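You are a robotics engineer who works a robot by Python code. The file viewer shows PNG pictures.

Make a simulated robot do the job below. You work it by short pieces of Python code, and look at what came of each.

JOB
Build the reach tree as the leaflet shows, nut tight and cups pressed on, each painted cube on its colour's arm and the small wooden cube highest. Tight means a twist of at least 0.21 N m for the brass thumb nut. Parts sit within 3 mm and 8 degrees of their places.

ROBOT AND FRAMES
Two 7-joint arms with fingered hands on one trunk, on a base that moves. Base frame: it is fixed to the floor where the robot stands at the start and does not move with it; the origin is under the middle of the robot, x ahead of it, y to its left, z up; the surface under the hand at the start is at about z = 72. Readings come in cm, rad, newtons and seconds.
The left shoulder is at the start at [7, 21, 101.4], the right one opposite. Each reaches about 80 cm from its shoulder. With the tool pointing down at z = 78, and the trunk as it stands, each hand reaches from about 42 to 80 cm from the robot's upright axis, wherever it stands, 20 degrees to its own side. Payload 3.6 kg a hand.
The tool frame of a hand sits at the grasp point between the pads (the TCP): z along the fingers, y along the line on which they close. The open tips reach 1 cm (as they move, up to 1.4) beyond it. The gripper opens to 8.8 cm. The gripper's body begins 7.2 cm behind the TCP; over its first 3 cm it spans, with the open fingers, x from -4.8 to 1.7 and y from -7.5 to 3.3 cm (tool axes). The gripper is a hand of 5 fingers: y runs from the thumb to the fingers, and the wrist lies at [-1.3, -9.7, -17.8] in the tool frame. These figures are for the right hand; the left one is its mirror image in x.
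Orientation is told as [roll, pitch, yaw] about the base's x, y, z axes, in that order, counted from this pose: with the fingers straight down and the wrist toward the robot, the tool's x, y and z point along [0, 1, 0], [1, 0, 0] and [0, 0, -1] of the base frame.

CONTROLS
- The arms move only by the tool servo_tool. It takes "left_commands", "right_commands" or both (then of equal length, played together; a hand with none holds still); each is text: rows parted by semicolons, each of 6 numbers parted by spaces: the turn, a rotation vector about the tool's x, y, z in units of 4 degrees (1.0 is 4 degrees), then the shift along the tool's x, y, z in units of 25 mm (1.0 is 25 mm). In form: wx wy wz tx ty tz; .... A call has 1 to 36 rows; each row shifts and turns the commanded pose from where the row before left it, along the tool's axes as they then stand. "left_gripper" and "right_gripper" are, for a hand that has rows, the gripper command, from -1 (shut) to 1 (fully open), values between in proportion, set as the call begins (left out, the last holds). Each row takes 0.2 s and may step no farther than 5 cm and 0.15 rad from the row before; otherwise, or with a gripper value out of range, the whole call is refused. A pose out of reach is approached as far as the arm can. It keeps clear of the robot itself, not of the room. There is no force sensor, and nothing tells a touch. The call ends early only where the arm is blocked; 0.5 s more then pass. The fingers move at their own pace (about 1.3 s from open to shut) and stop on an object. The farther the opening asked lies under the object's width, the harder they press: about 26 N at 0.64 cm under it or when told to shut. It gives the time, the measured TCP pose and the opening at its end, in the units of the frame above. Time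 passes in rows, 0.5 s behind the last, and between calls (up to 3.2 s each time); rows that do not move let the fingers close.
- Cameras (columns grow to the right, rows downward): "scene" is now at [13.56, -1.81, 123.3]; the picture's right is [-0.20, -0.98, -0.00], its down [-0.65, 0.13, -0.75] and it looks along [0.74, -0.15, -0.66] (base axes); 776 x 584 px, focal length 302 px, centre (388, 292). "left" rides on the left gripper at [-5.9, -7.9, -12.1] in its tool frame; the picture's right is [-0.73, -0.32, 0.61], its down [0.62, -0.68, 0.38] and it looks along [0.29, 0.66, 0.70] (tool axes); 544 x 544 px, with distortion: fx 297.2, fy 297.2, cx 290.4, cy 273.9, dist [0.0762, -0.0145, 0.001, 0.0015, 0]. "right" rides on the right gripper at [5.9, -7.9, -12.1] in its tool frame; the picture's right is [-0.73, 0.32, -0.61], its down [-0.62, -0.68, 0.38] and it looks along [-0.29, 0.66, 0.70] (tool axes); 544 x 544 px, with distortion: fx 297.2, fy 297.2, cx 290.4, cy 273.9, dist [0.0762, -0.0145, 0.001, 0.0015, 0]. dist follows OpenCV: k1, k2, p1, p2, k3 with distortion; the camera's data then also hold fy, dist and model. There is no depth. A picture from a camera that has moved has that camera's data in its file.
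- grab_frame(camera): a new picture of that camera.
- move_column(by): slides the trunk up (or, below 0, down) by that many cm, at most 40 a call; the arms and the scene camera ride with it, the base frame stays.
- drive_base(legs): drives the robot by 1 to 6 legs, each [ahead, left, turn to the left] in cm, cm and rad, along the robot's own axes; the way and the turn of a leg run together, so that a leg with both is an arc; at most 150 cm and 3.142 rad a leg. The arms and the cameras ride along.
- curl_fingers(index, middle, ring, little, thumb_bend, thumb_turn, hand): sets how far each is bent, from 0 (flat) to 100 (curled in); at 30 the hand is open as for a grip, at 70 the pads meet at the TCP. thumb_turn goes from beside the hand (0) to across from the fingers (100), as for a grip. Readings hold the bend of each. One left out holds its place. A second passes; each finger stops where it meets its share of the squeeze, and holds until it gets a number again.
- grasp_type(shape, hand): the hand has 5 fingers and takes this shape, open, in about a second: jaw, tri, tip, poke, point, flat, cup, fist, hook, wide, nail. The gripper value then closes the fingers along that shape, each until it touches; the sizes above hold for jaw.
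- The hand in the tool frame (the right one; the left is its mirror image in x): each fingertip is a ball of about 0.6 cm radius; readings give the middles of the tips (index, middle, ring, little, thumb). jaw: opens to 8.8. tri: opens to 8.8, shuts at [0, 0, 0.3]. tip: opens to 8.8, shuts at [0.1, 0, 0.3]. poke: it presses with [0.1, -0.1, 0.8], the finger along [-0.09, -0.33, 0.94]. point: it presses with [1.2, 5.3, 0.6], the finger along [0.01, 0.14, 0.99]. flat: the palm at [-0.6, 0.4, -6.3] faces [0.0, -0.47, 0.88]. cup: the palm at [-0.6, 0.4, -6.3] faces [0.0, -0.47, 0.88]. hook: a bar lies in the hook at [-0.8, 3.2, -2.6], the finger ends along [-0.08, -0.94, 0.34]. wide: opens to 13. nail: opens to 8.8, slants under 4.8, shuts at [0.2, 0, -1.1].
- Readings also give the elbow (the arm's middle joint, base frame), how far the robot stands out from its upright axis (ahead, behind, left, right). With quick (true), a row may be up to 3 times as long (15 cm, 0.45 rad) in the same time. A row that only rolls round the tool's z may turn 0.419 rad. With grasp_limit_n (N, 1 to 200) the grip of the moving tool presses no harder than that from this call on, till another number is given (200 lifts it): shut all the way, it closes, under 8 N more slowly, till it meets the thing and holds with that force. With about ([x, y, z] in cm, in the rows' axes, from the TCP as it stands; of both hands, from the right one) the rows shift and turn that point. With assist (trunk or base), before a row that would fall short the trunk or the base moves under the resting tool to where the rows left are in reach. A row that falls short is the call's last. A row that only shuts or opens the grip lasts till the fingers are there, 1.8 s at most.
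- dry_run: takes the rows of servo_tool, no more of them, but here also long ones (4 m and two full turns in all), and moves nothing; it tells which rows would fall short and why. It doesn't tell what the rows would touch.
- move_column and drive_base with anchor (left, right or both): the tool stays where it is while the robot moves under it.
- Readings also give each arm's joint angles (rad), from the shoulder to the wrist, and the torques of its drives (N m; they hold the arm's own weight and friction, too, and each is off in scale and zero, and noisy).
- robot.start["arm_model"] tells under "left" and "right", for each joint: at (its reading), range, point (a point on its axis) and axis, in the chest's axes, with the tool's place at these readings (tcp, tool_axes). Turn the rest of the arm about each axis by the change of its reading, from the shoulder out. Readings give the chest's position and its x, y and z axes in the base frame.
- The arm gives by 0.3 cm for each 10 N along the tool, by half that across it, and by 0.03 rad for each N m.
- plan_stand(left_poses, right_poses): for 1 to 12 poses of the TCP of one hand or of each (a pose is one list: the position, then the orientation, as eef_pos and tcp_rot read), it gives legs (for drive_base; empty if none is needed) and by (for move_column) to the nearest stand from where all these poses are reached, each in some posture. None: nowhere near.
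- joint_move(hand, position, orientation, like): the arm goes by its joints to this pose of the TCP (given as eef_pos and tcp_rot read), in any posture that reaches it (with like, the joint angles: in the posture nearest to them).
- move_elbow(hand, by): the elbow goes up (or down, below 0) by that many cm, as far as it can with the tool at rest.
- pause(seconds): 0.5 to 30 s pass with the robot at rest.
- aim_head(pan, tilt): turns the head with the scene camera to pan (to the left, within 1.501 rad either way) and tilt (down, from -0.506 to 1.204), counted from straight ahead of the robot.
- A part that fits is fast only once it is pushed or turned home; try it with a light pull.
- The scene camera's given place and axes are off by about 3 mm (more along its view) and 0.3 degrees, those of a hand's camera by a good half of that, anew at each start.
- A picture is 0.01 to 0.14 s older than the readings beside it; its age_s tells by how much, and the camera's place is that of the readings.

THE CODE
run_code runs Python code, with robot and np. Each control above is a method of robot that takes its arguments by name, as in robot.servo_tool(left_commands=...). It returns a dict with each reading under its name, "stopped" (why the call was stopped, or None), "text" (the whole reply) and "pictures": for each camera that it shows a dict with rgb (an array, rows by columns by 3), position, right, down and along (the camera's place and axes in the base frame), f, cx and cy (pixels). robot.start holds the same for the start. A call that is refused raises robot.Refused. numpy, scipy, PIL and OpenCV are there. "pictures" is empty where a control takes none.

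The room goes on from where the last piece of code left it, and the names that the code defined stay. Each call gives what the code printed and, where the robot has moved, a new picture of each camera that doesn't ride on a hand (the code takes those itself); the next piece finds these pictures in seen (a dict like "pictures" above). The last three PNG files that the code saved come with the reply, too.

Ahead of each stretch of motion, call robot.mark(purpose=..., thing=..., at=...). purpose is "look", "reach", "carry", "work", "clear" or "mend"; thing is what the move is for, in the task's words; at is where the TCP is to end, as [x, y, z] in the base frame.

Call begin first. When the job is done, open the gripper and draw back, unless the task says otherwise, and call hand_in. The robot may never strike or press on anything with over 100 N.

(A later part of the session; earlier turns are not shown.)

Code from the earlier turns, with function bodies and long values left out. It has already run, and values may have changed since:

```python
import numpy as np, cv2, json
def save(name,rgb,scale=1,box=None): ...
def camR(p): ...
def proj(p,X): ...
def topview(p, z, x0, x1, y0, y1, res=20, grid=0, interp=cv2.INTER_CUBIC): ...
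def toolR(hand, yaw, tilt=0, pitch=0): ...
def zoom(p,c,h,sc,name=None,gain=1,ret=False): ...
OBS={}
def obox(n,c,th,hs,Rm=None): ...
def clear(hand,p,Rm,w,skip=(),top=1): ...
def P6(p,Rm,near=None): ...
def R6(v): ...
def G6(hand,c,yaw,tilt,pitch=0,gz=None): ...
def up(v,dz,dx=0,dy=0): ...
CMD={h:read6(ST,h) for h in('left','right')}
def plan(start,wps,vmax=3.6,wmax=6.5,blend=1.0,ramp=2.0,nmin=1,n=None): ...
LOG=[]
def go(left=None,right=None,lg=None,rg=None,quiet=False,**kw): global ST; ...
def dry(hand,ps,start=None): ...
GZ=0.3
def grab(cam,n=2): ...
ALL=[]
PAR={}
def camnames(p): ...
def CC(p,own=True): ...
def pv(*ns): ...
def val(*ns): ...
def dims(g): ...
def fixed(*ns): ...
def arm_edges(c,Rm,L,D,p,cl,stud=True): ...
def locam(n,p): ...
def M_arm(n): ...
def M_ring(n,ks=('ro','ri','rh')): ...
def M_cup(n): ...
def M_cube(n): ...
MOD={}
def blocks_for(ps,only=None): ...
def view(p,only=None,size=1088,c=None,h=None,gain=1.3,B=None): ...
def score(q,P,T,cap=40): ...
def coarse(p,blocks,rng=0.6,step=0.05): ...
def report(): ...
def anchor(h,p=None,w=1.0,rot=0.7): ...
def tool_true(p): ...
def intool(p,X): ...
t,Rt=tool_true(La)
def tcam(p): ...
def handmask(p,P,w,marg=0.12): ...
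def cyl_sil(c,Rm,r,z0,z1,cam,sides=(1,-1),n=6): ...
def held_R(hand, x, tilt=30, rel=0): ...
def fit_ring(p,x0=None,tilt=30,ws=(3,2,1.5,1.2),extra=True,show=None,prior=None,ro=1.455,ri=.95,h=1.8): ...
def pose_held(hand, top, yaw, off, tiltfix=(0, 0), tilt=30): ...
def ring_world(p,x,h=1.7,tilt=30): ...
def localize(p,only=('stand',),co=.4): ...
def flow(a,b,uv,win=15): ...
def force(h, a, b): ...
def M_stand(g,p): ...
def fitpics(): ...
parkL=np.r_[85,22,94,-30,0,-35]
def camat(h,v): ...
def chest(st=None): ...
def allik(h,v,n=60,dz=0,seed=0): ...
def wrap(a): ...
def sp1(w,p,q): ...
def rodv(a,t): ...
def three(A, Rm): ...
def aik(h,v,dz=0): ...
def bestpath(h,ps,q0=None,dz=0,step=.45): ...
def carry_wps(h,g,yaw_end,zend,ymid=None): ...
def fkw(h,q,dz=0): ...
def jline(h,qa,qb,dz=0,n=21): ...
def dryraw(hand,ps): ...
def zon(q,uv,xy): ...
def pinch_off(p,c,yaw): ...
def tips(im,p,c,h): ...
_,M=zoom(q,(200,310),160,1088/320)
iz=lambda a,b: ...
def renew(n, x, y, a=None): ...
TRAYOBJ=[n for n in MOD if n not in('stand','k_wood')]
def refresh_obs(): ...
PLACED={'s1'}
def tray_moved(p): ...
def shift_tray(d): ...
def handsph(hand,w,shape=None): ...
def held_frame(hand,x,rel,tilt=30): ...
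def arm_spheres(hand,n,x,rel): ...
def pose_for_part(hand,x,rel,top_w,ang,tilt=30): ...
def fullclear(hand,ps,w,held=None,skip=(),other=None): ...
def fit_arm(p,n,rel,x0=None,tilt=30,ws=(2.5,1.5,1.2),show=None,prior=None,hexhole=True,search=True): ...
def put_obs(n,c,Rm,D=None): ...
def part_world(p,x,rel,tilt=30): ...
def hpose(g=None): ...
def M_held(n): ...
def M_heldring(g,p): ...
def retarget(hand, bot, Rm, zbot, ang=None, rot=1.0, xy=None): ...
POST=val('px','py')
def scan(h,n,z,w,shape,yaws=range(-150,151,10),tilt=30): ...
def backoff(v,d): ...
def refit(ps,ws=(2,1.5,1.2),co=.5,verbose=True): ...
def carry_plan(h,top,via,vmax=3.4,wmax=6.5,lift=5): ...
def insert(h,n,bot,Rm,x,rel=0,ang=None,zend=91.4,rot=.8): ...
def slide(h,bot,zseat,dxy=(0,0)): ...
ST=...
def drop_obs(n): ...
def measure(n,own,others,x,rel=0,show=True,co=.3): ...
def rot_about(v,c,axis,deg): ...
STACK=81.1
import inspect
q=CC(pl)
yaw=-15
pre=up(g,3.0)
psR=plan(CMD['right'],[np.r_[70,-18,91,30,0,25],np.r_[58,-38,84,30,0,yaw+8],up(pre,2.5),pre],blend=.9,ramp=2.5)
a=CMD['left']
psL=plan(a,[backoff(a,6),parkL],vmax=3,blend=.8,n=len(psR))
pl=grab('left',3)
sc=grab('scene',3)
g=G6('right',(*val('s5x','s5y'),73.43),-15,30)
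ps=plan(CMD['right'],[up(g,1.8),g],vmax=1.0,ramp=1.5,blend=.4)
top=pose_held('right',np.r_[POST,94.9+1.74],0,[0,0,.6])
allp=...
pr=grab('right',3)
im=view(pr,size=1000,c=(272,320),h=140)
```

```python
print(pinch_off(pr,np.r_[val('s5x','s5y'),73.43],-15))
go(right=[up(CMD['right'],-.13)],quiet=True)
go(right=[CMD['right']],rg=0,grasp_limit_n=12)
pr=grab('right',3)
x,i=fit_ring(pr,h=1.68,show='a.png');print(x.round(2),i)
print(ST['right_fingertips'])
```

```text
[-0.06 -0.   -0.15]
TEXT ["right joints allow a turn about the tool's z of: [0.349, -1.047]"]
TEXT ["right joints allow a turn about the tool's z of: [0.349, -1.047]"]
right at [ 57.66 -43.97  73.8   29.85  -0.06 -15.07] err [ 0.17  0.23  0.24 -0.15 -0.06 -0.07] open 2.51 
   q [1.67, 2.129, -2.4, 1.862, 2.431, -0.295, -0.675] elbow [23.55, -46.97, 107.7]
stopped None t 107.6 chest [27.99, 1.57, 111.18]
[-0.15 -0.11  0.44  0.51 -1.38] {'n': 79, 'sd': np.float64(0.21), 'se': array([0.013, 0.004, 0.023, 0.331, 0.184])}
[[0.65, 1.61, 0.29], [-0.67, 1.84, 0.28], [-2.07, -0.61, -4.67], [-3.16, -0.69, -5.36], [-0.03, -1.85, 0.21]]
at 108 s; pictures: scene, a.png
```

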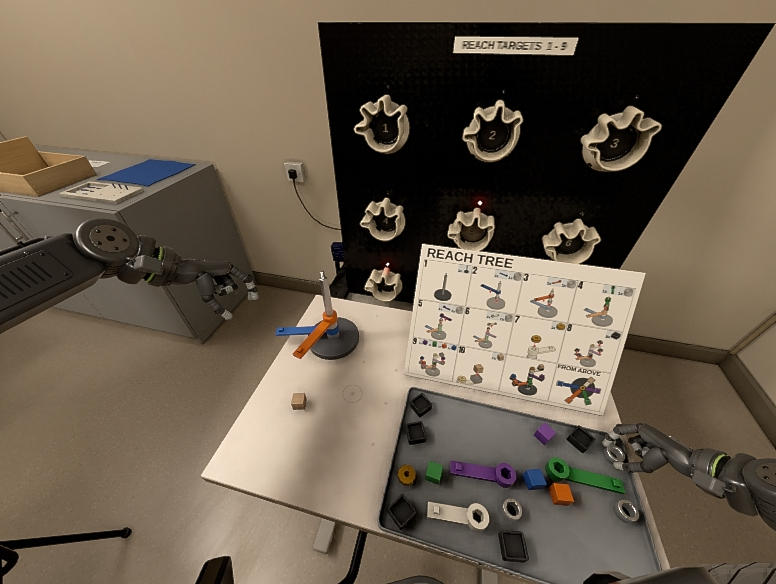

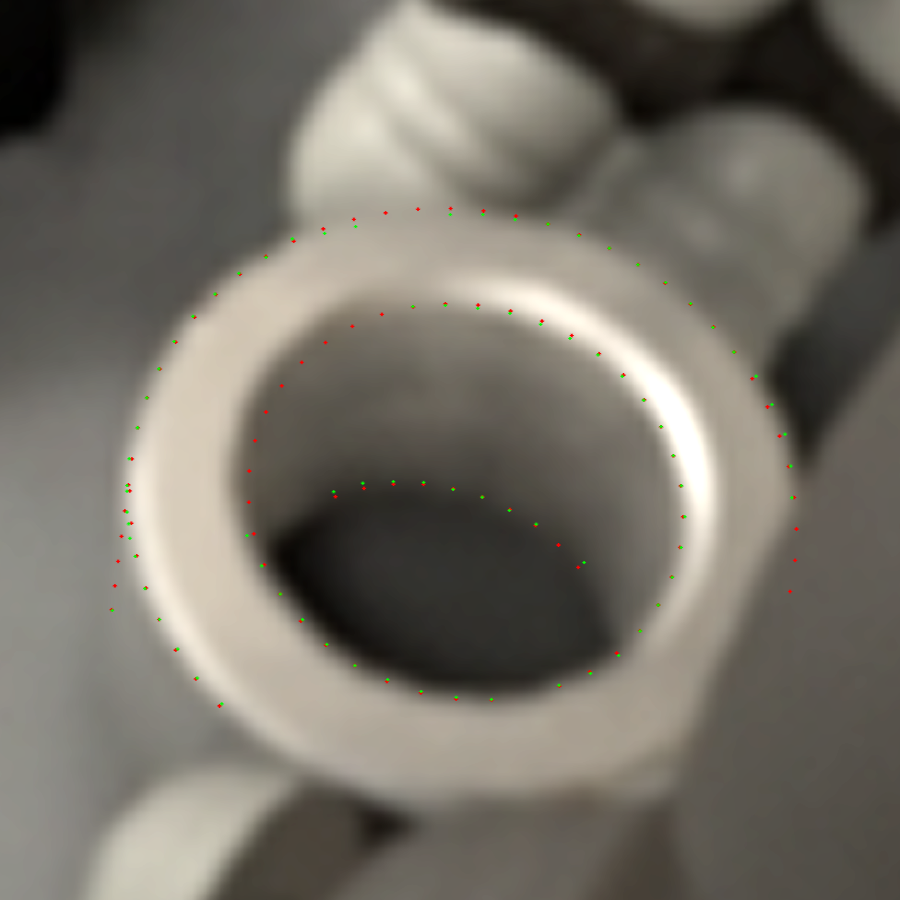

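```python
pr['zlo']=STACK+.4
localize(pr,only=('green','k_purple','c5','s4'))
print(pinch_off(pr,np.r_[val('s5x','s5y'),74.1],-15))
OBS.pop('s5');PLACED.add('s5')
xr=x.copy();xr[2]=.52
top=pose_held('right',np.r_[POST,94.9+1.74],0,[-.12,-.08,.55])
ps=carry_plan('right',top,[np.r_[60,-30,83,30,0,5],np.r_[77,-8,94,30,0,5]])
held=np.array([[0,0,.3,1.7]])
print(len(ps),fullclear('right',ps[1:],2.5,held=held),dry('right',ps+[up(top,-7),up(top,-13.8)]))
print(fullclear('right',plan(top,[up(top,-13.8)],vmax=1),2.5))
```

```text
loc n 153 sd 0.45 own [ 0.08  0.02 -0.15 -0.06 -0.   -0.01] tool [ 57.66 -44.17  73.75  29.94  -0.21 -15.13] cmd [ 57.49 -44.2   73.56  30.     0.   -15.  ]
[-0.15 -0.07  0.61]
25 [(0.49, 'stub', 'held', 23), (1.68, 'rim3', 'held', 0), (1.9, 'c5', 'held', 0), (1.91, 'table', 'held', 0), (2.24, 'post', 'held', 23)] every row is in reach
[(0.24, 'orange_hub', 'index', 15), (0.33, 'post', 'index', 4), (0.85, 'stub', 'index', 2), (1.72, 'orange_bar', 'thumb', 15), (2.22, 't_s2', 'index', 15)]
at 108 s; pictures: scene
```

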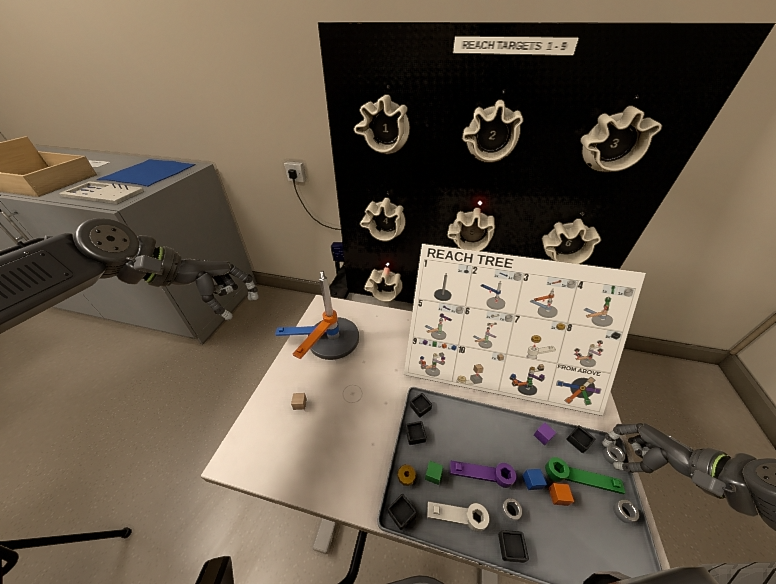

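```python
top=pose_held('right',np.r_[POST,94.9+1.74],5,[-.12,-.08,.55])
ps=carry_plan('right',top,[np.r_[60,-30,83,30,0,5],np.r_[77,-8,94,30,0,5]])
t=dry('right',ps+[up(top,-7),up(top,-13.8)]);print(t);assert 'every' in t
robot.mark(purpose='carry',thing='spacer',at=list(up(top,-13.8)[:3]))
go(right=ps)
pr=grab('right',3);pl=grab('left',3);sc=grab('scene',3)
x,i=fit_ring(pr,x0=xr,h=1.68);print(x.round(2),i)
bot,Rm=measure('ring',pr,[pl,sc],x)
```

```text
every row is in reach
TEXT ["right joints allow a turn about the tool's z of: [1.222, -1.396]"]
right at [93.52  7.18 96.37 30.08  0.23  4.98] err [ 0.24 -0.06  0.02  0.08  0.23 -0.02] open 0.0 
   q [1.335, 0.365, -1.194, 1.335, 1.037, -1.021, 1.1] elbow [65.58, -25.55, 105.64]
stopped None t 114.2 chest [28.22, 1.55, 111.55]
[-1.27 -0.4   2.03 18.08  3.17] {'n': 35, 'sd': np.float64(0.54), 'se': array([0.143, 0.039, 0.252, 1.127, 2.359])}
one cam [-0.84 -0.4 ] 97.98 | joint top [-0.93 -0.41] bot [-1.079  0.084] zbot 96.67 tilt [16.5  5. ] dir -1.0 vs flats -24.0 se [0.02 0.01 0.02 0.8  0.59 2.04] in hand [-1.38 -0.41  2.37 16.54  3.28  0.  ]
at 114 s; pictures: scene, a.png
```

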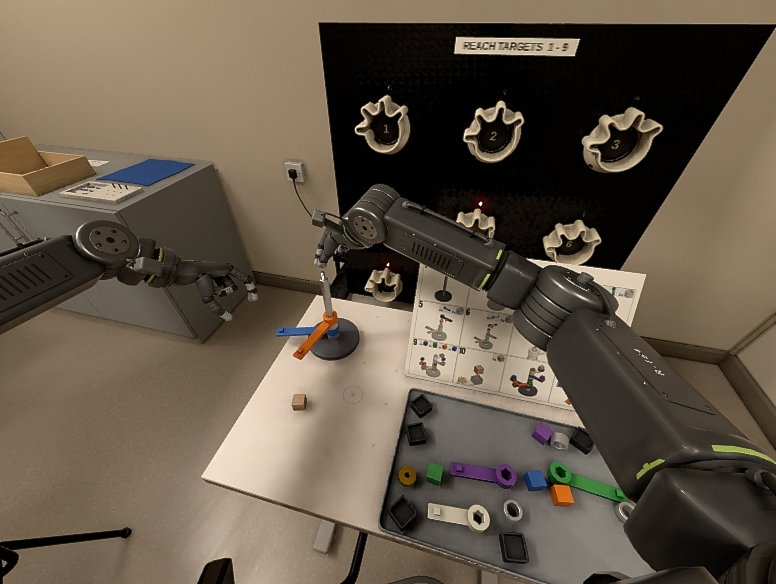

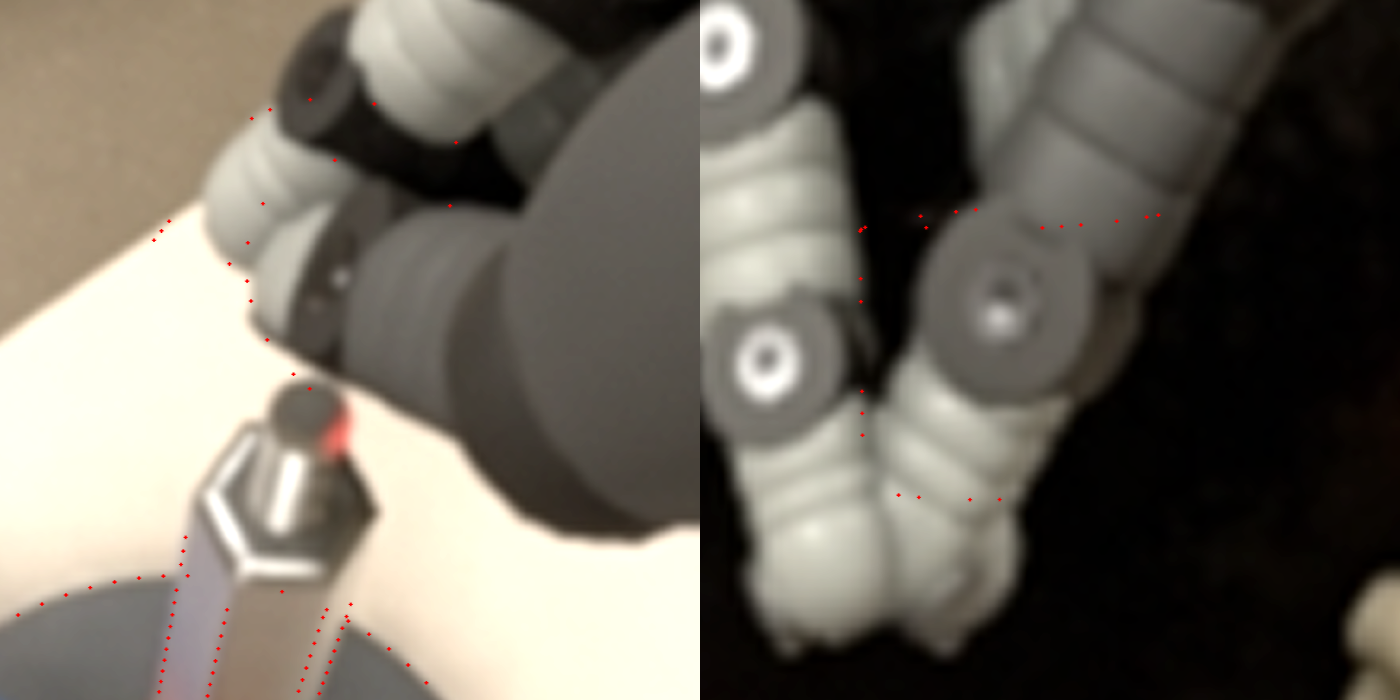

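```python
sc=grab('scene',6)
zoom(sc,(565,460),60,9,'a.png',gain=1.5)
save('b.png',topview(CC(sc),74.1,50,70,-47,-25,res=45,grid=2))
save('c.png',np.hstack([pl['rgb'],pr['rgb']]),1.3)
```

```text
at 114 s; pictures: a.png, b.png, c.png
```

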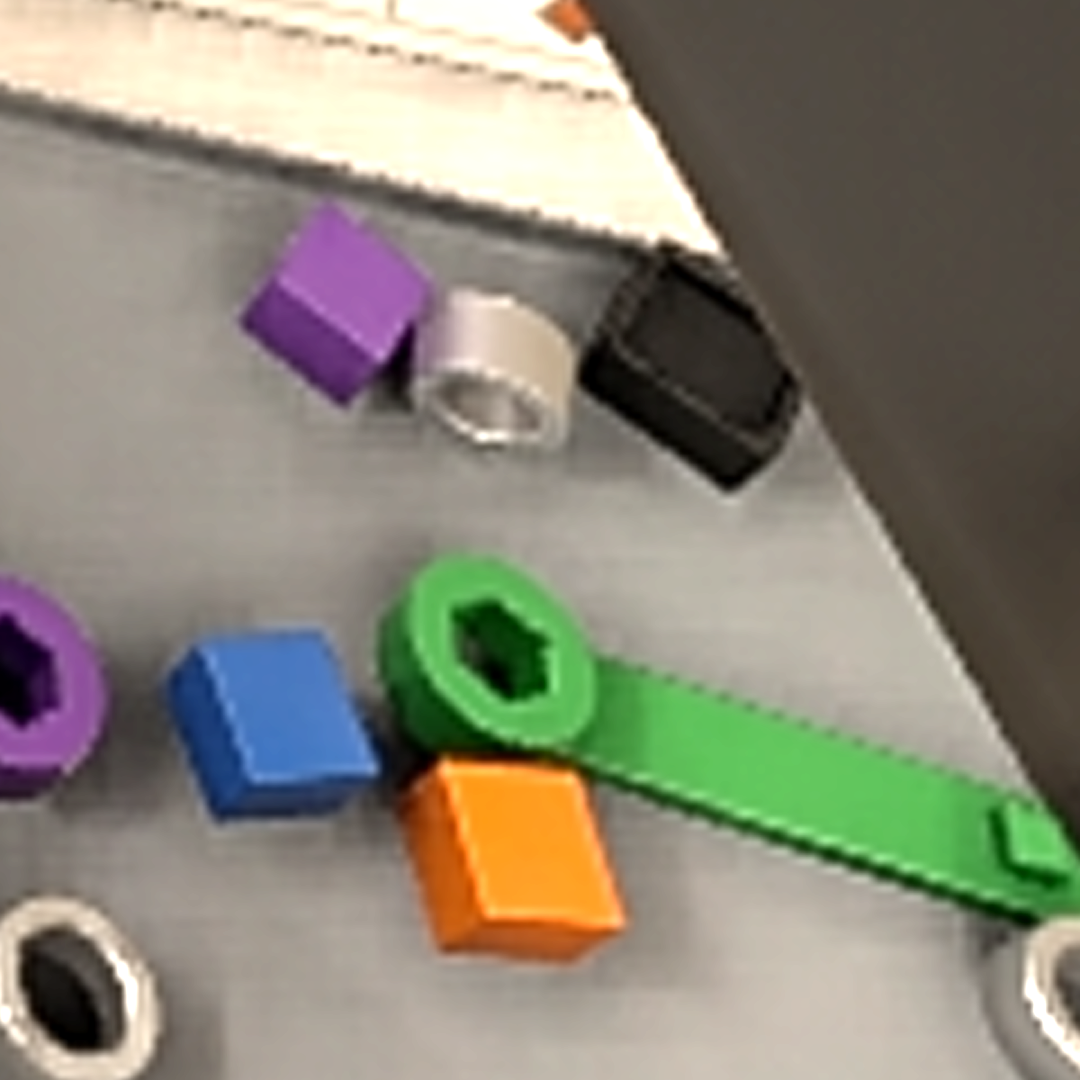

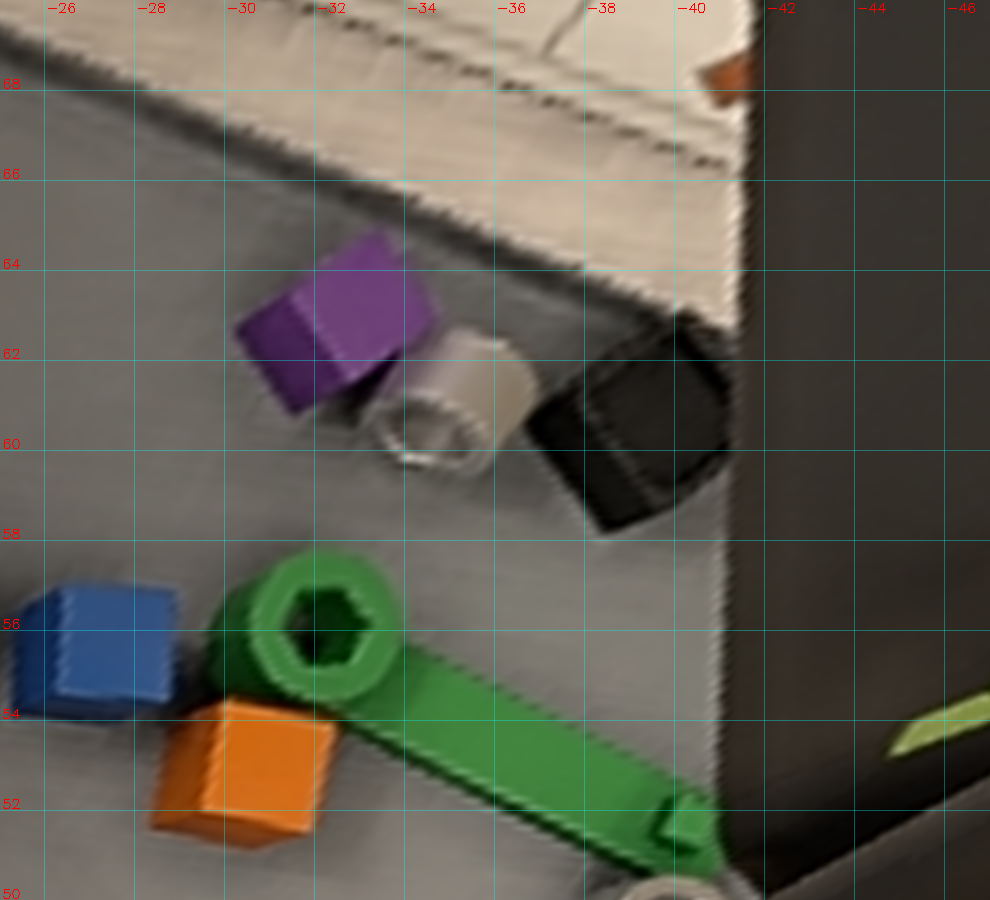

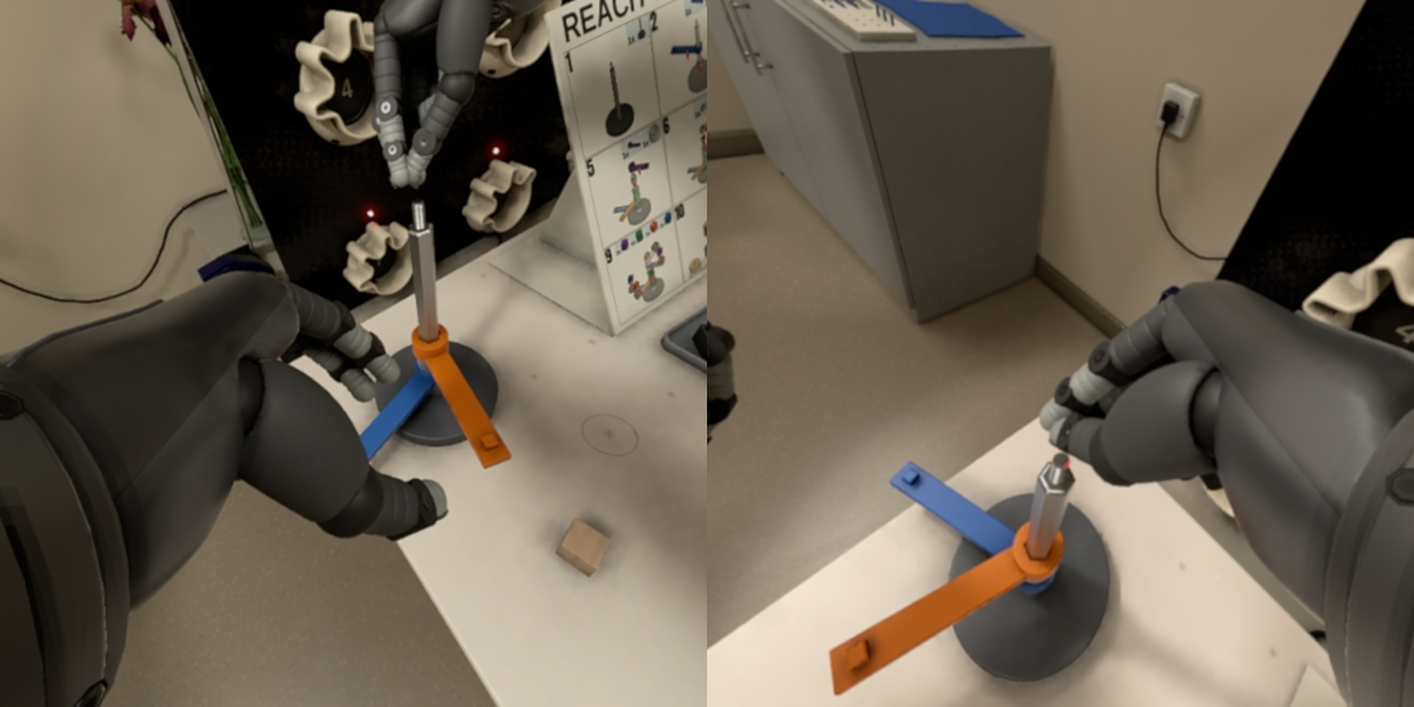

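```python
obox('s5side',(61.4,-35.6,73.75),-12,[.95,1.45,1.45])
for sh in('tri',):
  for tilt in(25,):
    for h in('right','left'):
        print(tilt,end=' ');scan(h,'s3',73.3,3.7,sh,range(-150,150,5),tilt=tilt)
    scan('right','s4',73.3,3.7,sh,range(-60,150,5),tilt=tilt)
for yaw in(40,55,70,85,90,95):
    g=G6('right',(*val('s3x','s3y'),73.3),yaw,25);print(yaw,clear('right',g[:3],R6(g),3.7,top=5))
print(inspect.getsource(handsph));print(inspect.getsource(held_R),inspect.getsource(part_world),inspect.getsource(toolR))
```

```text
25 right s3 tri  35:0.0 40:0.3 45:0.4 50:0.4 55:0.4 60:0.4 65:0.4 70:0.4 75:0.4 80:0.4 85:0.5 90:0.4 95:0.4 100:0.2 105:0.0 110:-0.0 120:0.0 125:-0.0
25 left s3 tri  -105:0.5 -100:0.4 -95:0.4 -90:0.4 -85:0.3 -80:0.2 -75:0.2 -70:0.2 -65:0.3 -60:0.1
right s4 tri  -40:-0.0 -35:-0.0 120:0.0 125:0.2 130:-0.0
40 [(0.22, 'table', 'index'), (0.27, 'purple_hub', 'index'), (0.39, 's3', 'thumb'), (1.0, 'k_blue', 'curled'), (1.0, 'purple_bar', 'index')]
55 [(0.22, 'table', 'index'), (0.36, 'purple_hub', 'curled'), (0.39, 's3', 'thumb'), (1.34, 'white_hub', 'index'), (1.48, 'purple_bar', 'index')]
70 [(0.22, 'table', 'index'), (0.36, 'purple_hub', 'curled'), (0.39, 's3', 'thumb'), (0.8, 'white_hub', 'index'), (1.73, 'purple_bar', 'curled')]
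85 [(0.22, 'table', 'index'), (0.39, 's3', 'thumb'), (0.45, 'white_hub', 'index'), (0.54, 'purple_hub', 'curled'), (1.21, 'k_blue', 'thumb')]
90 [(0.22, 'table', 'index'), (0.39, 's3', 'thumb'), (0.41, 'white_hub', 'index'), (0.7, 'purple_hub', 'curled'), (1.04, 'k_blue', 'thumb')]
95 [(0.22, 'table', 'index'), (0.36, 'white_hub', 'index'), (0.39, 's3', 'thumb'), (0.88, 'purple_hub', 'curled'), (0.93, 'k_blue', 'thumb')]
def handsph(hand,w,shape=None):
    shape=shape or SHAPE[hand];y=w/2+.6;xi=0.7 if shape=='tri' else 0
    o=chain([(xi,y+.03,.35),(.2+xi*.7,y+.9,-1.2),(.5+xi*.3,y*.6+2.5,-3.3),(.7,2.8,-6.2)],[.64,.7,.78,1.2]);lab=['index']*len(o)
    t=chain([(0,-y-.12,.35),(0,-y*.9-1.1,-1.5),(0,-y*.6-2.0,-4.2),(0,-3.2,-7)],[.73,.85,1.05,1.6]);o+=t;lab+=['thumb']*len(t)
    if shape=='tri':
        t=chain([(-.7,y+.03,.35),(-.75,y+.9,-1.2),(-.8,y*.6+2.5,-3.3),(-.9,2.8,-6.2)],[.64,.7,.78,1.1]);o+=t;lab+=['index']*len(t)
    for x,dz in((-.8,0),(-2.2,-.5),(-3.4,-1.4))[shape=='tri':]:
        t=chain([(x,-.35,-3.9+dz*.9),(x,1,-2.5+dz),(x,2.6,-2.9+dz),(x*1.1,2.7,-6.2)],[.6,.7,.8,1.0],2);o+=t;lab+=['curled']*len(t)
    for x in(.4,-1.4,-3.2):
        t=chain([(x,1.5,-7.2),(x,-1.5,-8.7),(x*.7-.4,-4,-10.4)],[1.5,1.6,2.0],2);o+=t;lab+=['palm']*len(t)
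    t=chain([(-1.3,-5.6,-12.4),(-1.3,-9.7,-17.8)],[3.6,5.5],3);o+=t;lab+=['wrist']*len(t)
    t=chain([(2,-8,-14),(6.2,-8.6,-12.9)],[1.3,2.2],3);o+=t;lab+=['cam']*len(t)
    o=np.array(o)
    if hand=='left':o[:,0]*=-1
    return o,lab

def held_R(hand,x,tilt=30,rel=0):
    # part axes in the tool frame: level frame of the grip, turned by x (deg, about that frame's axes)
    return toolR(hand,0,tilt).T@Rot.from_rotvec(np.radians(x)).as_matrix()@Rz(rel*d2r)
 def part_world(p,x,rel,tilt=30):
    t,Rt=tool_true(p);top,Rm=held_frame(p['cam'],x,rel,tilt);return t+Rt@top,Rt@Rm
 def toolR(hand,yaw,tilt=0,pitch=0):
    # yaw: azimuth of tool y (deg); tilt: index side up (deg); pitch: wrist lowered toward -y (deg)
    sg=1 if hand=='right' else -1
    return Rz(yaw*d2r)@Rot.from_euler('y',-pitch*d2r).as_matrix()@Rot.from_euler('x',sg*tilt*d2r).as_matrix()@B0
at 114 s; pictures: none, as the robot has not moved
```

```python
h='right';yaw=80;g=G6(h,(*val('s3x','s3y'),73.3),yaw,25);pre=up(g,3)
a=CMD[h]
ps=plan(a,[up(a,1,-6,-3),np.r_[68,-12,90,27,0,45],up(pre,3),pre],blend=.9,ramp=2.5)
top=pose_held(h,np.r_[POST,94.9+1.74],10,[-.1,0,.75],tilt=25)
back=plan(g,[up(g,6),np.r_[70,-8,91,25,0,45],up(top,2,-2,-1),top,up(top,-13.8)],vmax=5,wmax=8,blend=.8,ramp=.1)
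print(len(ps),len(back),fullclear(h,ps,3.7),fullclear(h,back[1:],2.5))
t=dry(h,ps+[g]+back);print(t);assert 'every' in t
robot.mark(purpose='mend',thing='another spacer, after one slipped out',at=list(g[:3]))
go(right=ps,rg=3.7)
pr=grab('right',3);sc=grab('scene',3)
for k in('s5','k_purple'):MOD_old=globals().setdefault('MOD_old',{});MOD_old[k]=MOD.pop(k)
refit([pr,sc]);print(val('s3x','s3y'))
im=view(pr,size=1088,c=(272,272),h=272);save('a.png',tips(im,pr,(272,272),272))
```

```text
19 16 [(1.52, 's3', 'index', 18), (1.71, 'stub', 'index', 1), (2.04, 'white_hub', 'index', 18), (2.64, 'c4', 'index', 18), (2.98, 'k_blue', 'thumb', 18)] [(0.11, 'orange_hub', 'index', 14), (0.19, 'post', 'index', 12), (0.29, 'stub', 'index', 11), (1.53, 'orange_bar', 'thumb', 14), (2.08, 't_s2', 'index', 14)]
every row is in reach
TEXT ["right joints allow a turn about the tool's z of: [0.873, -0.873]"]
right at [ 52.03 -21.61  76.47  25.27   0.06  79.76] err [-0.05 -0.07 -0.1   0.27  0.06 -0.24] open 3.57 
   q [0.593, 1.532, -1.312, 2.192, 2.007, -0.836, -0.967] elbow [41.17, -49.19, 108.56]
stopped None t 119.2 chest [28.05, 1.5, 111.2]
BA n 862 sd 0.258
Traceback (most recent call last):
  File "code98", line 12, in <module>
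    refit([pr,sc]);print(val('s3x','s3y'))
    ~~~~~^^^^^^^^^
  File "code70", line 7, in refit
    BA(blocks_for(ps),ws=ws,free=lambda k:k not in('px','py','zb','rb','zh','zs','rs','paf','pc','pa'),verbose=verbose);refresh_obs()
                                                                                                                        ~~~~~~~~~~~^^
  File "code56", line 6, in refresh_obs
    if MOD[n][1][0] not in OBS or n in PLACED:continue
       ~~~^^^
KeyError: 's5'
at 119 s; pictures: scene
```

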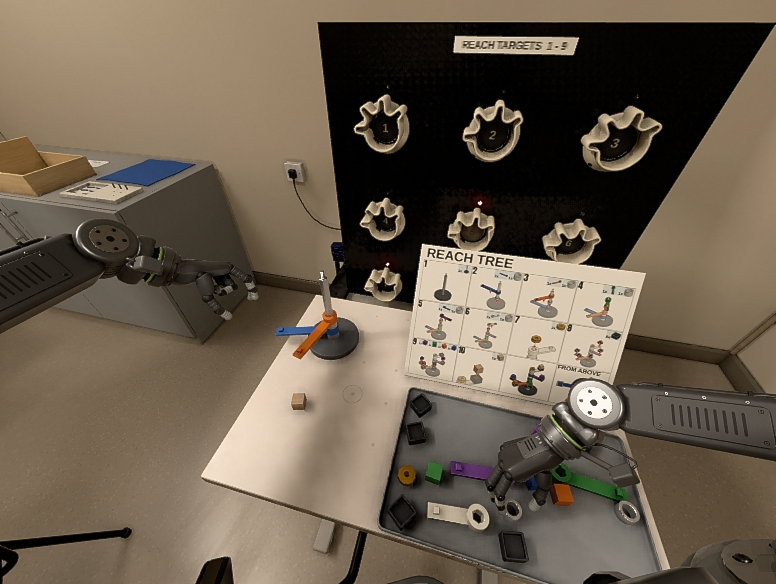

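```python
for k in('s5','k_purple'):
    if k in TRAYOBJ:TRAYOBJ.remove(k)
refresh_obs();print(val('s3x','s3y'))
print('own',val(*camnames(pr)[1]).round(2),P6(*tool_true(pr),near=80).round(2),CMD['right'].round(2))
im=view(pr,size=1088,c=(272,272),h=272);save('a.png',tips(im,pr,(272,272),272))
```

```text
[ 51.97928811 -21.55450006]
own [ 0.08 -0.14  0.08 -0.1  -0.08  0.1 ] [ 52.06 -21.62  76.51  25.19   0.02  79.78] [ 52.08 -21.54  76.57  25.     0.    80.  ]
at 119 s; pictures: a.png
```

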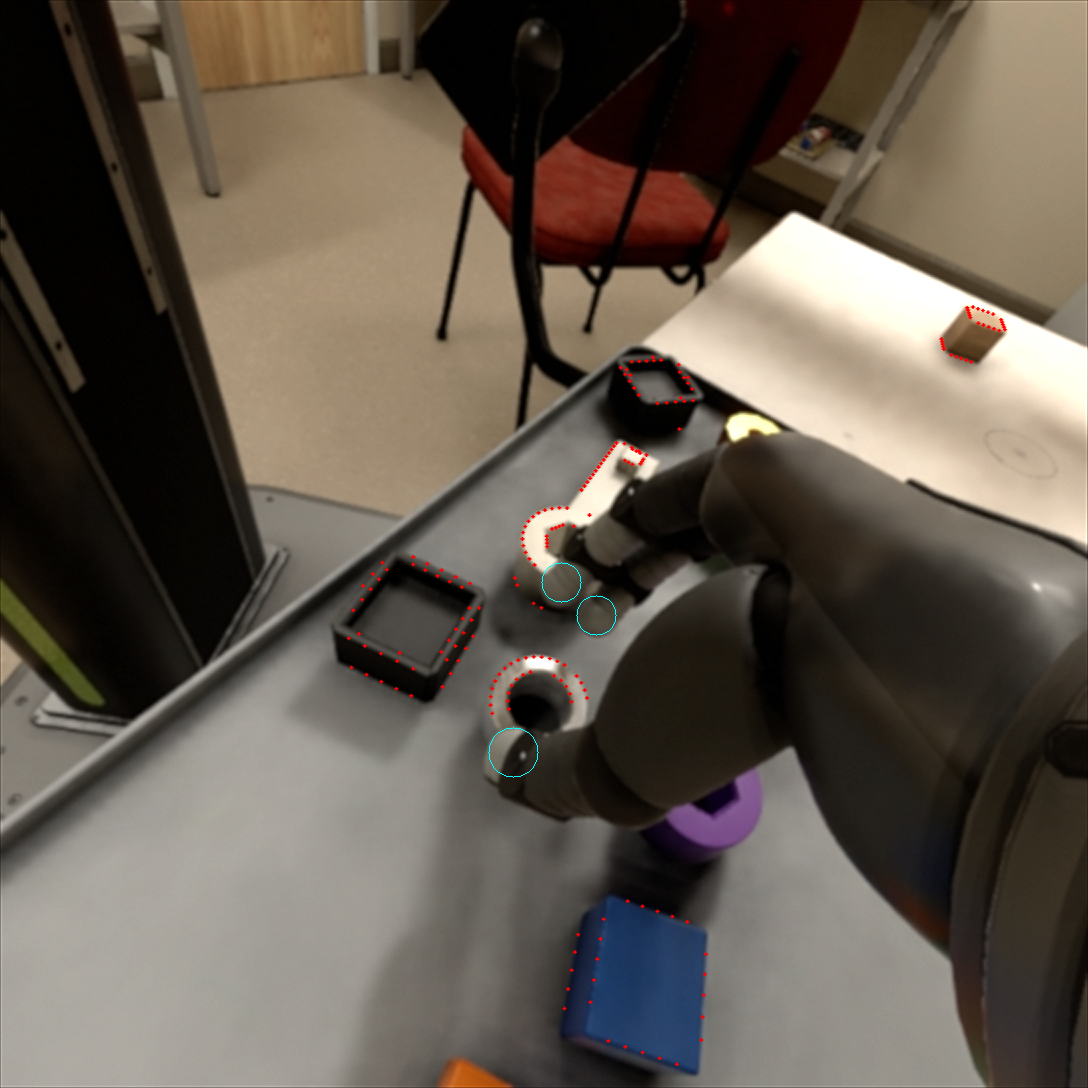

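```python
anchor('right',pr)
g=G6('right',(*val('s3x','s3y'),73.22),80,25)
ps=plan(CMD['right'],[up(g,1.8),g],vmax=1.0,ramp=1.5,blend=.4)
print(len(ps),fullclear('right',ps,3.6))
robot.mark(purpose='reach',thing='spacer',at=list(g[:3]))
r=go(right=ps)
pr=grab('right',3);pr['zlo']=STACK+.4
localize(pr,only=('white','k_blue','c4','c3','k_wood','k_orange'))
print(pinch_off(pr,np.r_[val('s3x','s3y'),74.1],80))
x,i=fit_ring(pr,tilt=25,h=1.68);print(x.round(2),i,ST['right_fingertips'])
im=view(pr,size=1000,c=(272,320),h=140);save('a.png',tips(im,pr,(272,320),140))
```

```text
anchor right [-0.02 -0.08 -0.07  0.21  0.03 -0.23]
5 [(0.14, 'table', 'index', 4), (0.34, 'purple_hub', 'curled', 4), (0.34, 's3', 'thumb', 3), (0.56, 'white_hub', 'index', 4), (1.38, 'k_blue', 'thumb', 4)]
TEXT ["right joints allow a turn about the tool's z of: [0.524, -2.793]"]
right at [ 52.35 -21.39  73.65  25.1    0.06  80.21] err [0.25 0.19 0.16 0.1  0.06 0.21] open 3.58 
   q [0.559, 1.466, -1.333, 2.121, 1.983, -0.808, -1.005] elbow [42.03, -49.14, 106.74]
stopped None t 120.5 chest [28.04, 1.52, 111.21]
loc n 201 sd 0.36 own [ 0.02 -0.08  0.06  0.04  0.02  0.04] tool [ 52.19 -21.39  73.73  24.95  -0.15  80.18] cmd [ 52.1  -21.58  73.49  25.     0.    80.  ]
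[-0.2   0.05  0.64]
[-0.11  0.03  0.4   0.64 -1.95] {'n': 89, 'sd': np.float64(0.34), 'se': array([0.026, 0.006, 0.041, 0.574, 0.291])} [[0.81, 2.48, 0.42], [-0.71, 2.33, 0.27], [-2.1, -0.55, -4.58], [-3.04, -0.67, -5.24], [0.09, -2.5, 0.26]]
at 120 s; pictures: scene, a.png
```

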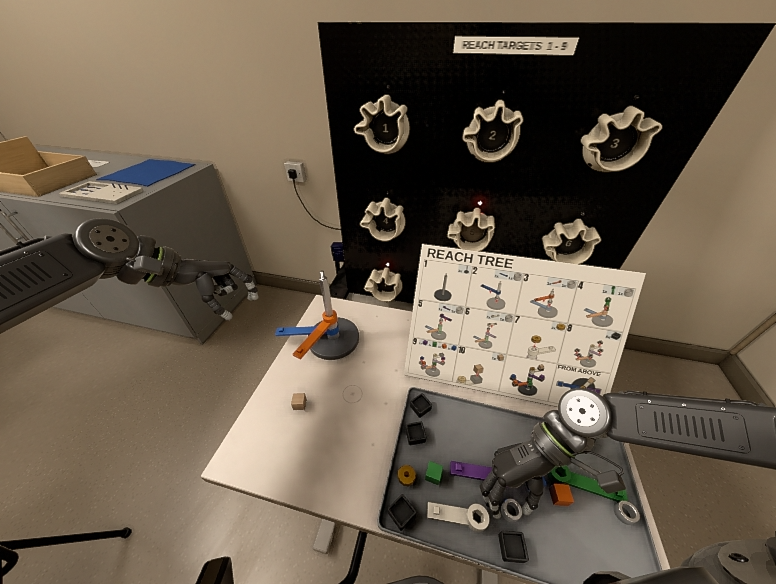

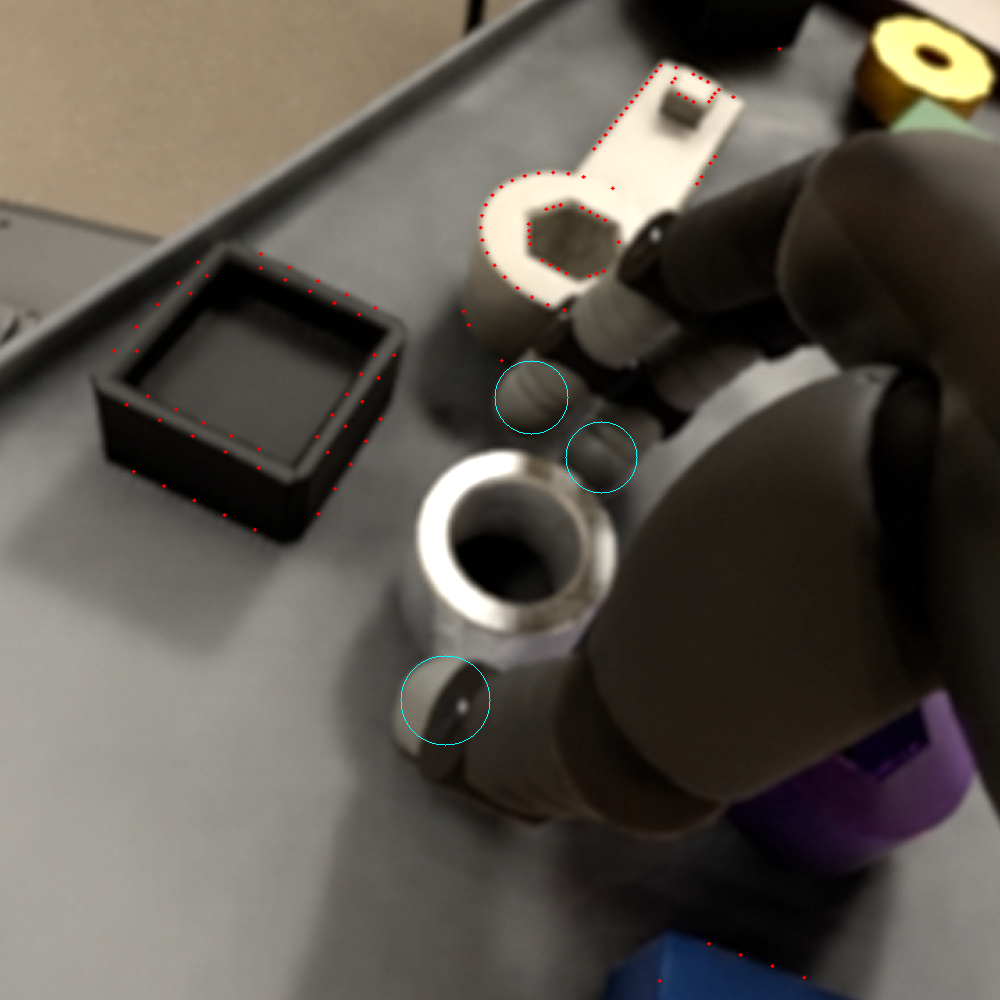

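```python
print(force('right',LOG[-2][1],ST))
for k in range(1,len(LOG)):
    c,r=LOG[k];c0,r0=LOG[k-1]
    for h in('left','right'):
        if np.abs(c[h]-c0[h]).max()>1e-6 or abs(r[h+'_opening']-r0[h+'_opening'])>.3:
            print(k,h,r['clock'],c[h].round(2),'d',(c[h]-c0[h])[:3].round(1),'err',(np.array(r[h+'_eef_pos'])-c[h][:3]).round(2),'op',r[h+'_opening'],'F',force(h,r0,r) if np.linalg.norm((c[h]-c0[h])[:3])<4 else '')
```

```text
[0.5 0.7 4.3]
1 left 11.3 [ 67.72 -14.3   73.56 -30.     0.   -25.  ] d [-0.3 -0.2 -6.3] err [0.14 0.19 0.07] op 3.95 F 
2 left 13.0 [ 67.72 -14.23  73.61 -30.     0.   -25.  ] d [-0.   0.1  0.1] err [0.15 0.09 0.02] op 2.65 F [ 0.1 -1.2 -1.4]
3 left 14.3 [ 67.72 -14.23  77.61 -30.     0.   -25.  ] d [0. 0. 4.] err [0.21 0.1  0.11] op 2.64 F 
4 left 17.8 [ 93.09   7.41  95.94 -29.     0.5   25.  ] d [25.4 21.6 18.3] err [ 0.16 -0.06  0.02] op 2.62 F 
5 left 19.0 [ 92.83   7.53  94.14 -29.     0.5   25.  ] d [-0.3  0.1 -1.8] err [0.15 0.05 0.11] op 2.62 F [-0.1  0.4  0.2]
6 left 20.1 [ 92.75   7.46  93.14 -29.     0.5   25.  ] d [-0.1 -0.1 -1. ] err [ 0.28 -0.01  0.14] op 2.55 F [ 2.4 -0.3  0. ]
7 left 21.2 [ 92.75   7.43  92.34 -29.     0.5   25.  ] d [ 0.  -0.  -0.8] err [ 0.37 -0.03  0.07] op 2.54 F [-1.7  0.2 -0.1]
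8 left 24.6 [ 92.83   7.43  75.14 -29.     0.5   25.  ] d [  0.1   0.  -17.2] err [ 0.24  0.04 -0.01] op 2.48 F 
9 left 26.3 [ 92.83   7.43  75.14 -29.     0.5   25.  ] d [0. 0. 0.] err [ 0.23  0.01 -0.02] op 4.24 F [ 2.1 -1.7 -2. ]
10 left 29.5 [ 85.  22.  94. -30.   0. -35.] d [-7.8 14.6 18.9] err [ 0.19  0.11 -0.03] op 4.25 F 
11 right 35.4 [ 42.51 -38.02  73.73  30.     0.   -25.  ] d [-33.4  -9.2 -37.6] err [ 0.09 -0.08  0.11] op 4.47 F 
12 right 37.9 [ 41.75 -35.18  73.79  30.     0.   -25.  ] d [-0.8  2.8  0.1] err [-0.05 -0.06 -0.06] op 4.1 F [ 4.3 -1.3 -5.1]
13 right 38.9 [ 41.99 -34.9   73.74  30.     0.   -25.  ] d [ 0.2  0.3 -0. ] err [-0.07  0.01  0.01] op 4.16 F [-1.2 -0.1  3. ]
14 right 39.8 [ 41.99 -34.9   73.74  30.     0.   -25.  ] d [0. 0. 0.] err [-0.04  0.06 -0.01] op 3.07 F [ 2.1  0.9 -3.3]
15 right 45.8 [79. -8. 94. 30.  0.  5.] d [37.  26.9 20.3] err [-0.22  0.34 -0.2 ] op 2.6 F 
16 right 49.2 [93.35  7.18 96.49 31.31  0.28  0.53] d [14.3 15.2  2.5] err [-0.03  0.06 -0.03] op 2.55 F 
17 right 51.2 [93.25  7.21 93.63 30.18  0.32  0.4 ] d [-0.1  0.  -2.9] err [0.05 0.02 0.03] op 2.55 F [-0.9 -0.8  0.9]
18 right 52.4 [93.25  7.24 92.63 30.18  0.32  0.4 ] d [ 0.  0. -1.] err [ 0.17 -0.06  0.02] op 2.52 F [1.7 0.9 0.7]
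19 right 55.7 [93.31  7.26 76.82 30.18  0.32  0.4 ] d [  0.1   0.  -15.8] err [0.05 0.04 0.13] op 2.64 F 
20 right 57.6 [93.31  7.26 76.82 30.18  0.32  0.4 ] d [0. 0. 0.] err [ 0.04 -0.1   0.07] op 4.43 F [ 2.2  1.3 -3.1]
21 left 61.9 [ 65.02 -11.46  77.14 -30.     0.   -78.  ] d [-20.  -33.5 -16.9] err [0.33 0.08 0.04] op 3.88 F 
21 right 61.9 [ 85. -10.  97.  30.   0.  40.] d [ -8.3 -17.3  20.2] err [-0.11 -0.18  0.1 ] op 4.43 F 
22 left 63.6 [ 63.07 -11.89  73.68 -30.     0.   -78.  ] d [-1.9 -0.4 -3.5] err [-0.04 -0.06 -0.11] op 3.88 F [0.5 1.3 1.7]
23 left 65.3 [ 63.07 -11.89  73.68 -30.     0.   -78.  ] d [0. 0. 0.] err [-0.02 -0.03 -0.14] op 2.56 F [ 0.3  0.1 -0.4]
24 left 70.1 [ 93.1    7.25  96.28 -30.     0.    22.  ] d [30.  19.1 22.6] err [ 0.23 -0.08 -0.21] op 2.49 F 
25 left 72.0 [ 93.1    7.42  92.79 -29.47   1.15  22.01] d [-0.   0.2 -3.5] err [ 0.14 -0.12 -0.04] op 2.48 F [-0.2  0.1 -0.4]
26 left 74.7 [ 93.1    7.42  78.81 -29.47   1.15  22.01] d [  0.   0. -14.] err [ 0.08 -0.16 -0.04] op 2.52 F 
27 left 76.4 [ 93.1    7.42  78.81 -29.47   1.15  22.01] d [0. 0. 0.] err [ 0.18 -0.12 -0.05] op 4.18 F [ 1.9 -1.  -2.5]
28 left 78.6 [ 79.   4.  86. -30.   0.   0.] d [-14.1  -3.4   7.2] err [ 0.22 -0.21 -0.22] op 4.19 F 
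29 left 82.9 [ 63.46 -26.38  77.22 -30.     0.   -30.  ] d [-15.5 -30.4  -8.8] err [ 0.06  0.03 -0.11] op 4.35 F 
30 left 84.6 [ 62.44 -28.12  73.76 -30.     0.   -30.  ] d [-1.  -1.7 -3.5] err [0.05 0.09 0.06] op 4.35 F 
31 left 86.1 [ 62.44 -28.12  73.76 -30.     0.   -30.  ] d [0. 0. 0.] err [0.02 0.07 0.03] op 2.74 F [ 0.2 -1.1 -1.1]
32 left 90.9 [ 93.19   7.38  96.34 -30.     0.    47.34] d [30.8 35.5 22.6] err [0.02 0.05 0.06] op 2.36 F 
33 left 93.0 [ 93.27   7.38  94.33 -22.3   -0.09  44.22] d [ 0.1 -0.  -2. ] err [0.14 0.09 0.12] op 2.38 F [ 0.9 -0.3 -0.3]
34 left 94.7 [ 93.21   7.42  92.85 -21.91   0.27  46.51] d [-0.1  0.  -1.5] err [ 0.13 -0.03  0.11] op 2.38 F [0.5 1.3 1. ]
35 left 97.9 [ 93.2    7.43  80.75 -23.41   0.27  46.5 ] d [ -0.    0.  -12.1] err [-0.06 -0.11  0.  ] op 2.44 F 
36 left 98.5 [ 93.2    7.43  80.5  -23.41   0.27  46.5 ] d [ 0.   0.  -0.2] err [-0.04 -0.1   0.22] op 2.34 F [-0.7 -0.7  3.9]
37 left 100.1 [ 93.2    7.43  80.5  -23.41   0.27  46.5 ] d [0. 0. 0.] err [ 0.12 -0.02  0.02] op 4.51 F [-0.  -1.1 -5.7]
38 left 104.4 [ 85.  22.  94. -30.   0. -35.] d [-8.2 14.6 13.5] err [ 0.17 -0.08  0.06] op 4.51 F 
38 right 104.4 [ 57.49 -44.15  76.69  30.     0.   -15.  ] d [-27.5 -34.1 -20.3] err [-0.15  0.03  0.04] op 3.68 F 
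39 right 105.8 [ 57.49 -44.2   73.69  30.     0.   -15.  ] d [ 0. -0. -3.] err [0.08 0.1  0.07] op 3.68 F [-2.4 -1.4  6.1]
40 right 106.3 [ 57.49 -44.2   73.56  30.     0.   -15.  ] d [ 0.   0.  -0.1] err [0.1  0.1  0.16] op 3.65 F [-0.6 -1.6  4.7]
41 right 107.6 [ 57.49 -44.2   73.56  30.     0.   -15.  ] d [0. 0. 0.] err [0.17 0.23 0.24] op 2.51 F [ 1.   0.7 -0.3]
42 right 114.2 [93.28  7.24 96.35 30.    0.    5.  ] d [35.8 51.4 22.8] err [ 0.24 -0.06  0.02] op 0.0 F 
43 right 119.2 [ 52.08 -21.54  76.57  25.     0.    80.  ] d [-41.2 -28.8 -19.8] err [-0.05 -0.07 -0.1 ] op 3.57 F 
44 right 120.5 [ 52.1  -21.58  73.49  25.     0.    80.  ] d [ 0.  -0.  -3.1] err [0.25 0.19 0.16] op 3.58 F [0.5 0.7 4.3]
at 120 s; pictures: none, as the robot has not moved
```

```python
p_r=[p for p in ALL if p['cam']=='right' and abs(p['st']['clock']-114.2)<.1][-1];p_l=[p for p in ALL if p['cam']=='left' and abs(p['st']['clock']-114.2)<.1][-1]
localize(p_r);localize(p_l)
t,Rt=tool_true(p_r);q=CC(p_l);c=proj(q,t);im,M=zoom(q,c+[0,-15],45,11,gain=1.6)
for f in p_r['st']['right_fingertips']:
    X=t+Rt@f;cv2.circle(im,tuple((M@np.r_[proj(q,X),1]).round().astype(int)),int(.6*297/((X-q['position'])@camR(q)[2])*M[0,0]),(0,255,255),1)
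for dz in(0,-.5,-1,-1.5):
    for X in (t+Rt@[0,0,GZ]+[0,0,dz],):
        cv2.drawMarker(im,tuple((M@np.r_[proj(q,X),1]).round().astype(int)),(255,0,0),0,14)
save('a.png',im);print(p_r['st']['right_fingertips'],q['position'],t)
print({k:np.round(v[:2],3) for k,v in PAR.items() if not k[-1].isdigit() and not k.startswith(('s','c','k_','o'))}.keys())
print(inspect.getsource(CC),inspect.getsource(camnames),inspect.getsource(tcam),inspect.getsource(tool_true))
print(val(*camnames(p_r)[0]),val(*camnames(p_l)[0]))
```

```text
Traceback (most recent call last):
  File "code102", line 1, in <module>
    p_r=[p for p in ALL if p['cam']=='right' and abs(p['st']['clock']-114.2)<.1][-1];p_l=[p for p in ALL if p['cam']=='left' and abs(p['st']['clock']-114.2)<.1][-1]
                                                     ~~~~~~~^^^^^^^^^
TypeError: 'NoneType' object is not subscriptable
at 120 s; pictures: none, as the robot has not moved
```

```python
pick=lambda cam,t:[p for p in ALL if p['cam']==cam and p.get('st') and abs(p['st']['clock']-t)<.1][-1]
p_r=pick('right',114.2);p_l=pick('left',114.2)
localize(p_r);localize(p_l)
t,Rt=tool_true(p_r);q=CC(p_l);c=proj(q,t);im,M=zoom(q,c+[0,-15],45,11,gain=1.6)
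for f in p_r['st']['right_fingertips']:
    X=t+Rt@f;cv2.circle(im,tuple((M@np.r_[proj(q,X),1]).round().astype(int)),int(.6*297/((X-q['position'])@camR(q)[2])*M[0,0]),(0,255,255),1)
for dz in(0,-.5,-1,-1.5):
    for X in (t+Rt@[0,0,GZ]+[0,0,dz],):
        cv2.drawMarker(im,tuple((M@np.r_[proj(q,X),1]).round().astype(int)),(255,0,0),0,14)
save('a.png',im);print(p_r['st']['right_fingertips'],q['position'],t)
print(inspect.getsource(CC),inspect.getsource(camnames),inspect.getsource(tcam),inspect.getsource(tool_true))
print(val(*camnames(p_r)[0]),val(*camnames(p_l)[0]))
```

```text
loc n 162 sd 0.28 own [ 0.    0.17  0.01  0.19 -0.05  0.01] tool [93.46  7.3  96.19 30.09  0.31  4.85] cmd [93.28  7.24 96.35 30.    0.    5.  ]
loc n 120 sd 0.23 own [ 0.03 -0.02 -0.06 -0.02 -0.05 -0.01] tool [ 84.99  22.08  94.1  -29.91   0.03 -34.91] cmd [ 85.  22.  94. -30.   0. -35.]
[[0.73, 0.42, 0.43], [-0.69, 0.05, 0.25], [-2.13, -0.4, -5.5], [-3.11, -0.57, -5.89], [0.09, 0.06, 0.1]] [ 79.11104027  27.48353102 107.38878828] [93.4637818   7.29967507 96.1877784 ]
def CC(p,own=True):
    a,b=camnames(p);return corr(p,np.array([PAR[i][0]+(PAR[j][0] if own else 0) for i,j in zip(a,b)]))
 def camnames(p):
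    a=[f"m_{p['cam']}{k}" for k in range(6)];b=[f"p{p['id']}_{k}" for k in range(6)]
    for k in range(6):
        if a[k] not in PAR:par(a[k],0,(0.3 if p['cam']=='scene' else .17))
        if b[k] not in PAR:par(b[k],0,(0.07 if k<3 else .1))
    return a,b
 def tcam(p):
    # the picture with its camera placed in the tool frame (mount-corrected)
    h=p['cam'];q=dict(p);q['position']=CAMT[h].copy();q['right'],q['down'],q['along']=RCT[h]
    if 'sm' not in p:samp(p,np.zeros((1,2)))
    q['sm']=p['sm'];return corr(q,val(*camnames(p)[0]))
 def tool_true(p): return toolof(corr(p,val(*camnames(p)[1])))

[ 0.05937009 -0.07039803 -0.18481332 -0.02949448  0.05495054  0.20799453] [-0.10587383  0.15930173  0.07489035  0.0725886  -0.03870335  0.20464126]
at 120 s; pictures: a.png
```

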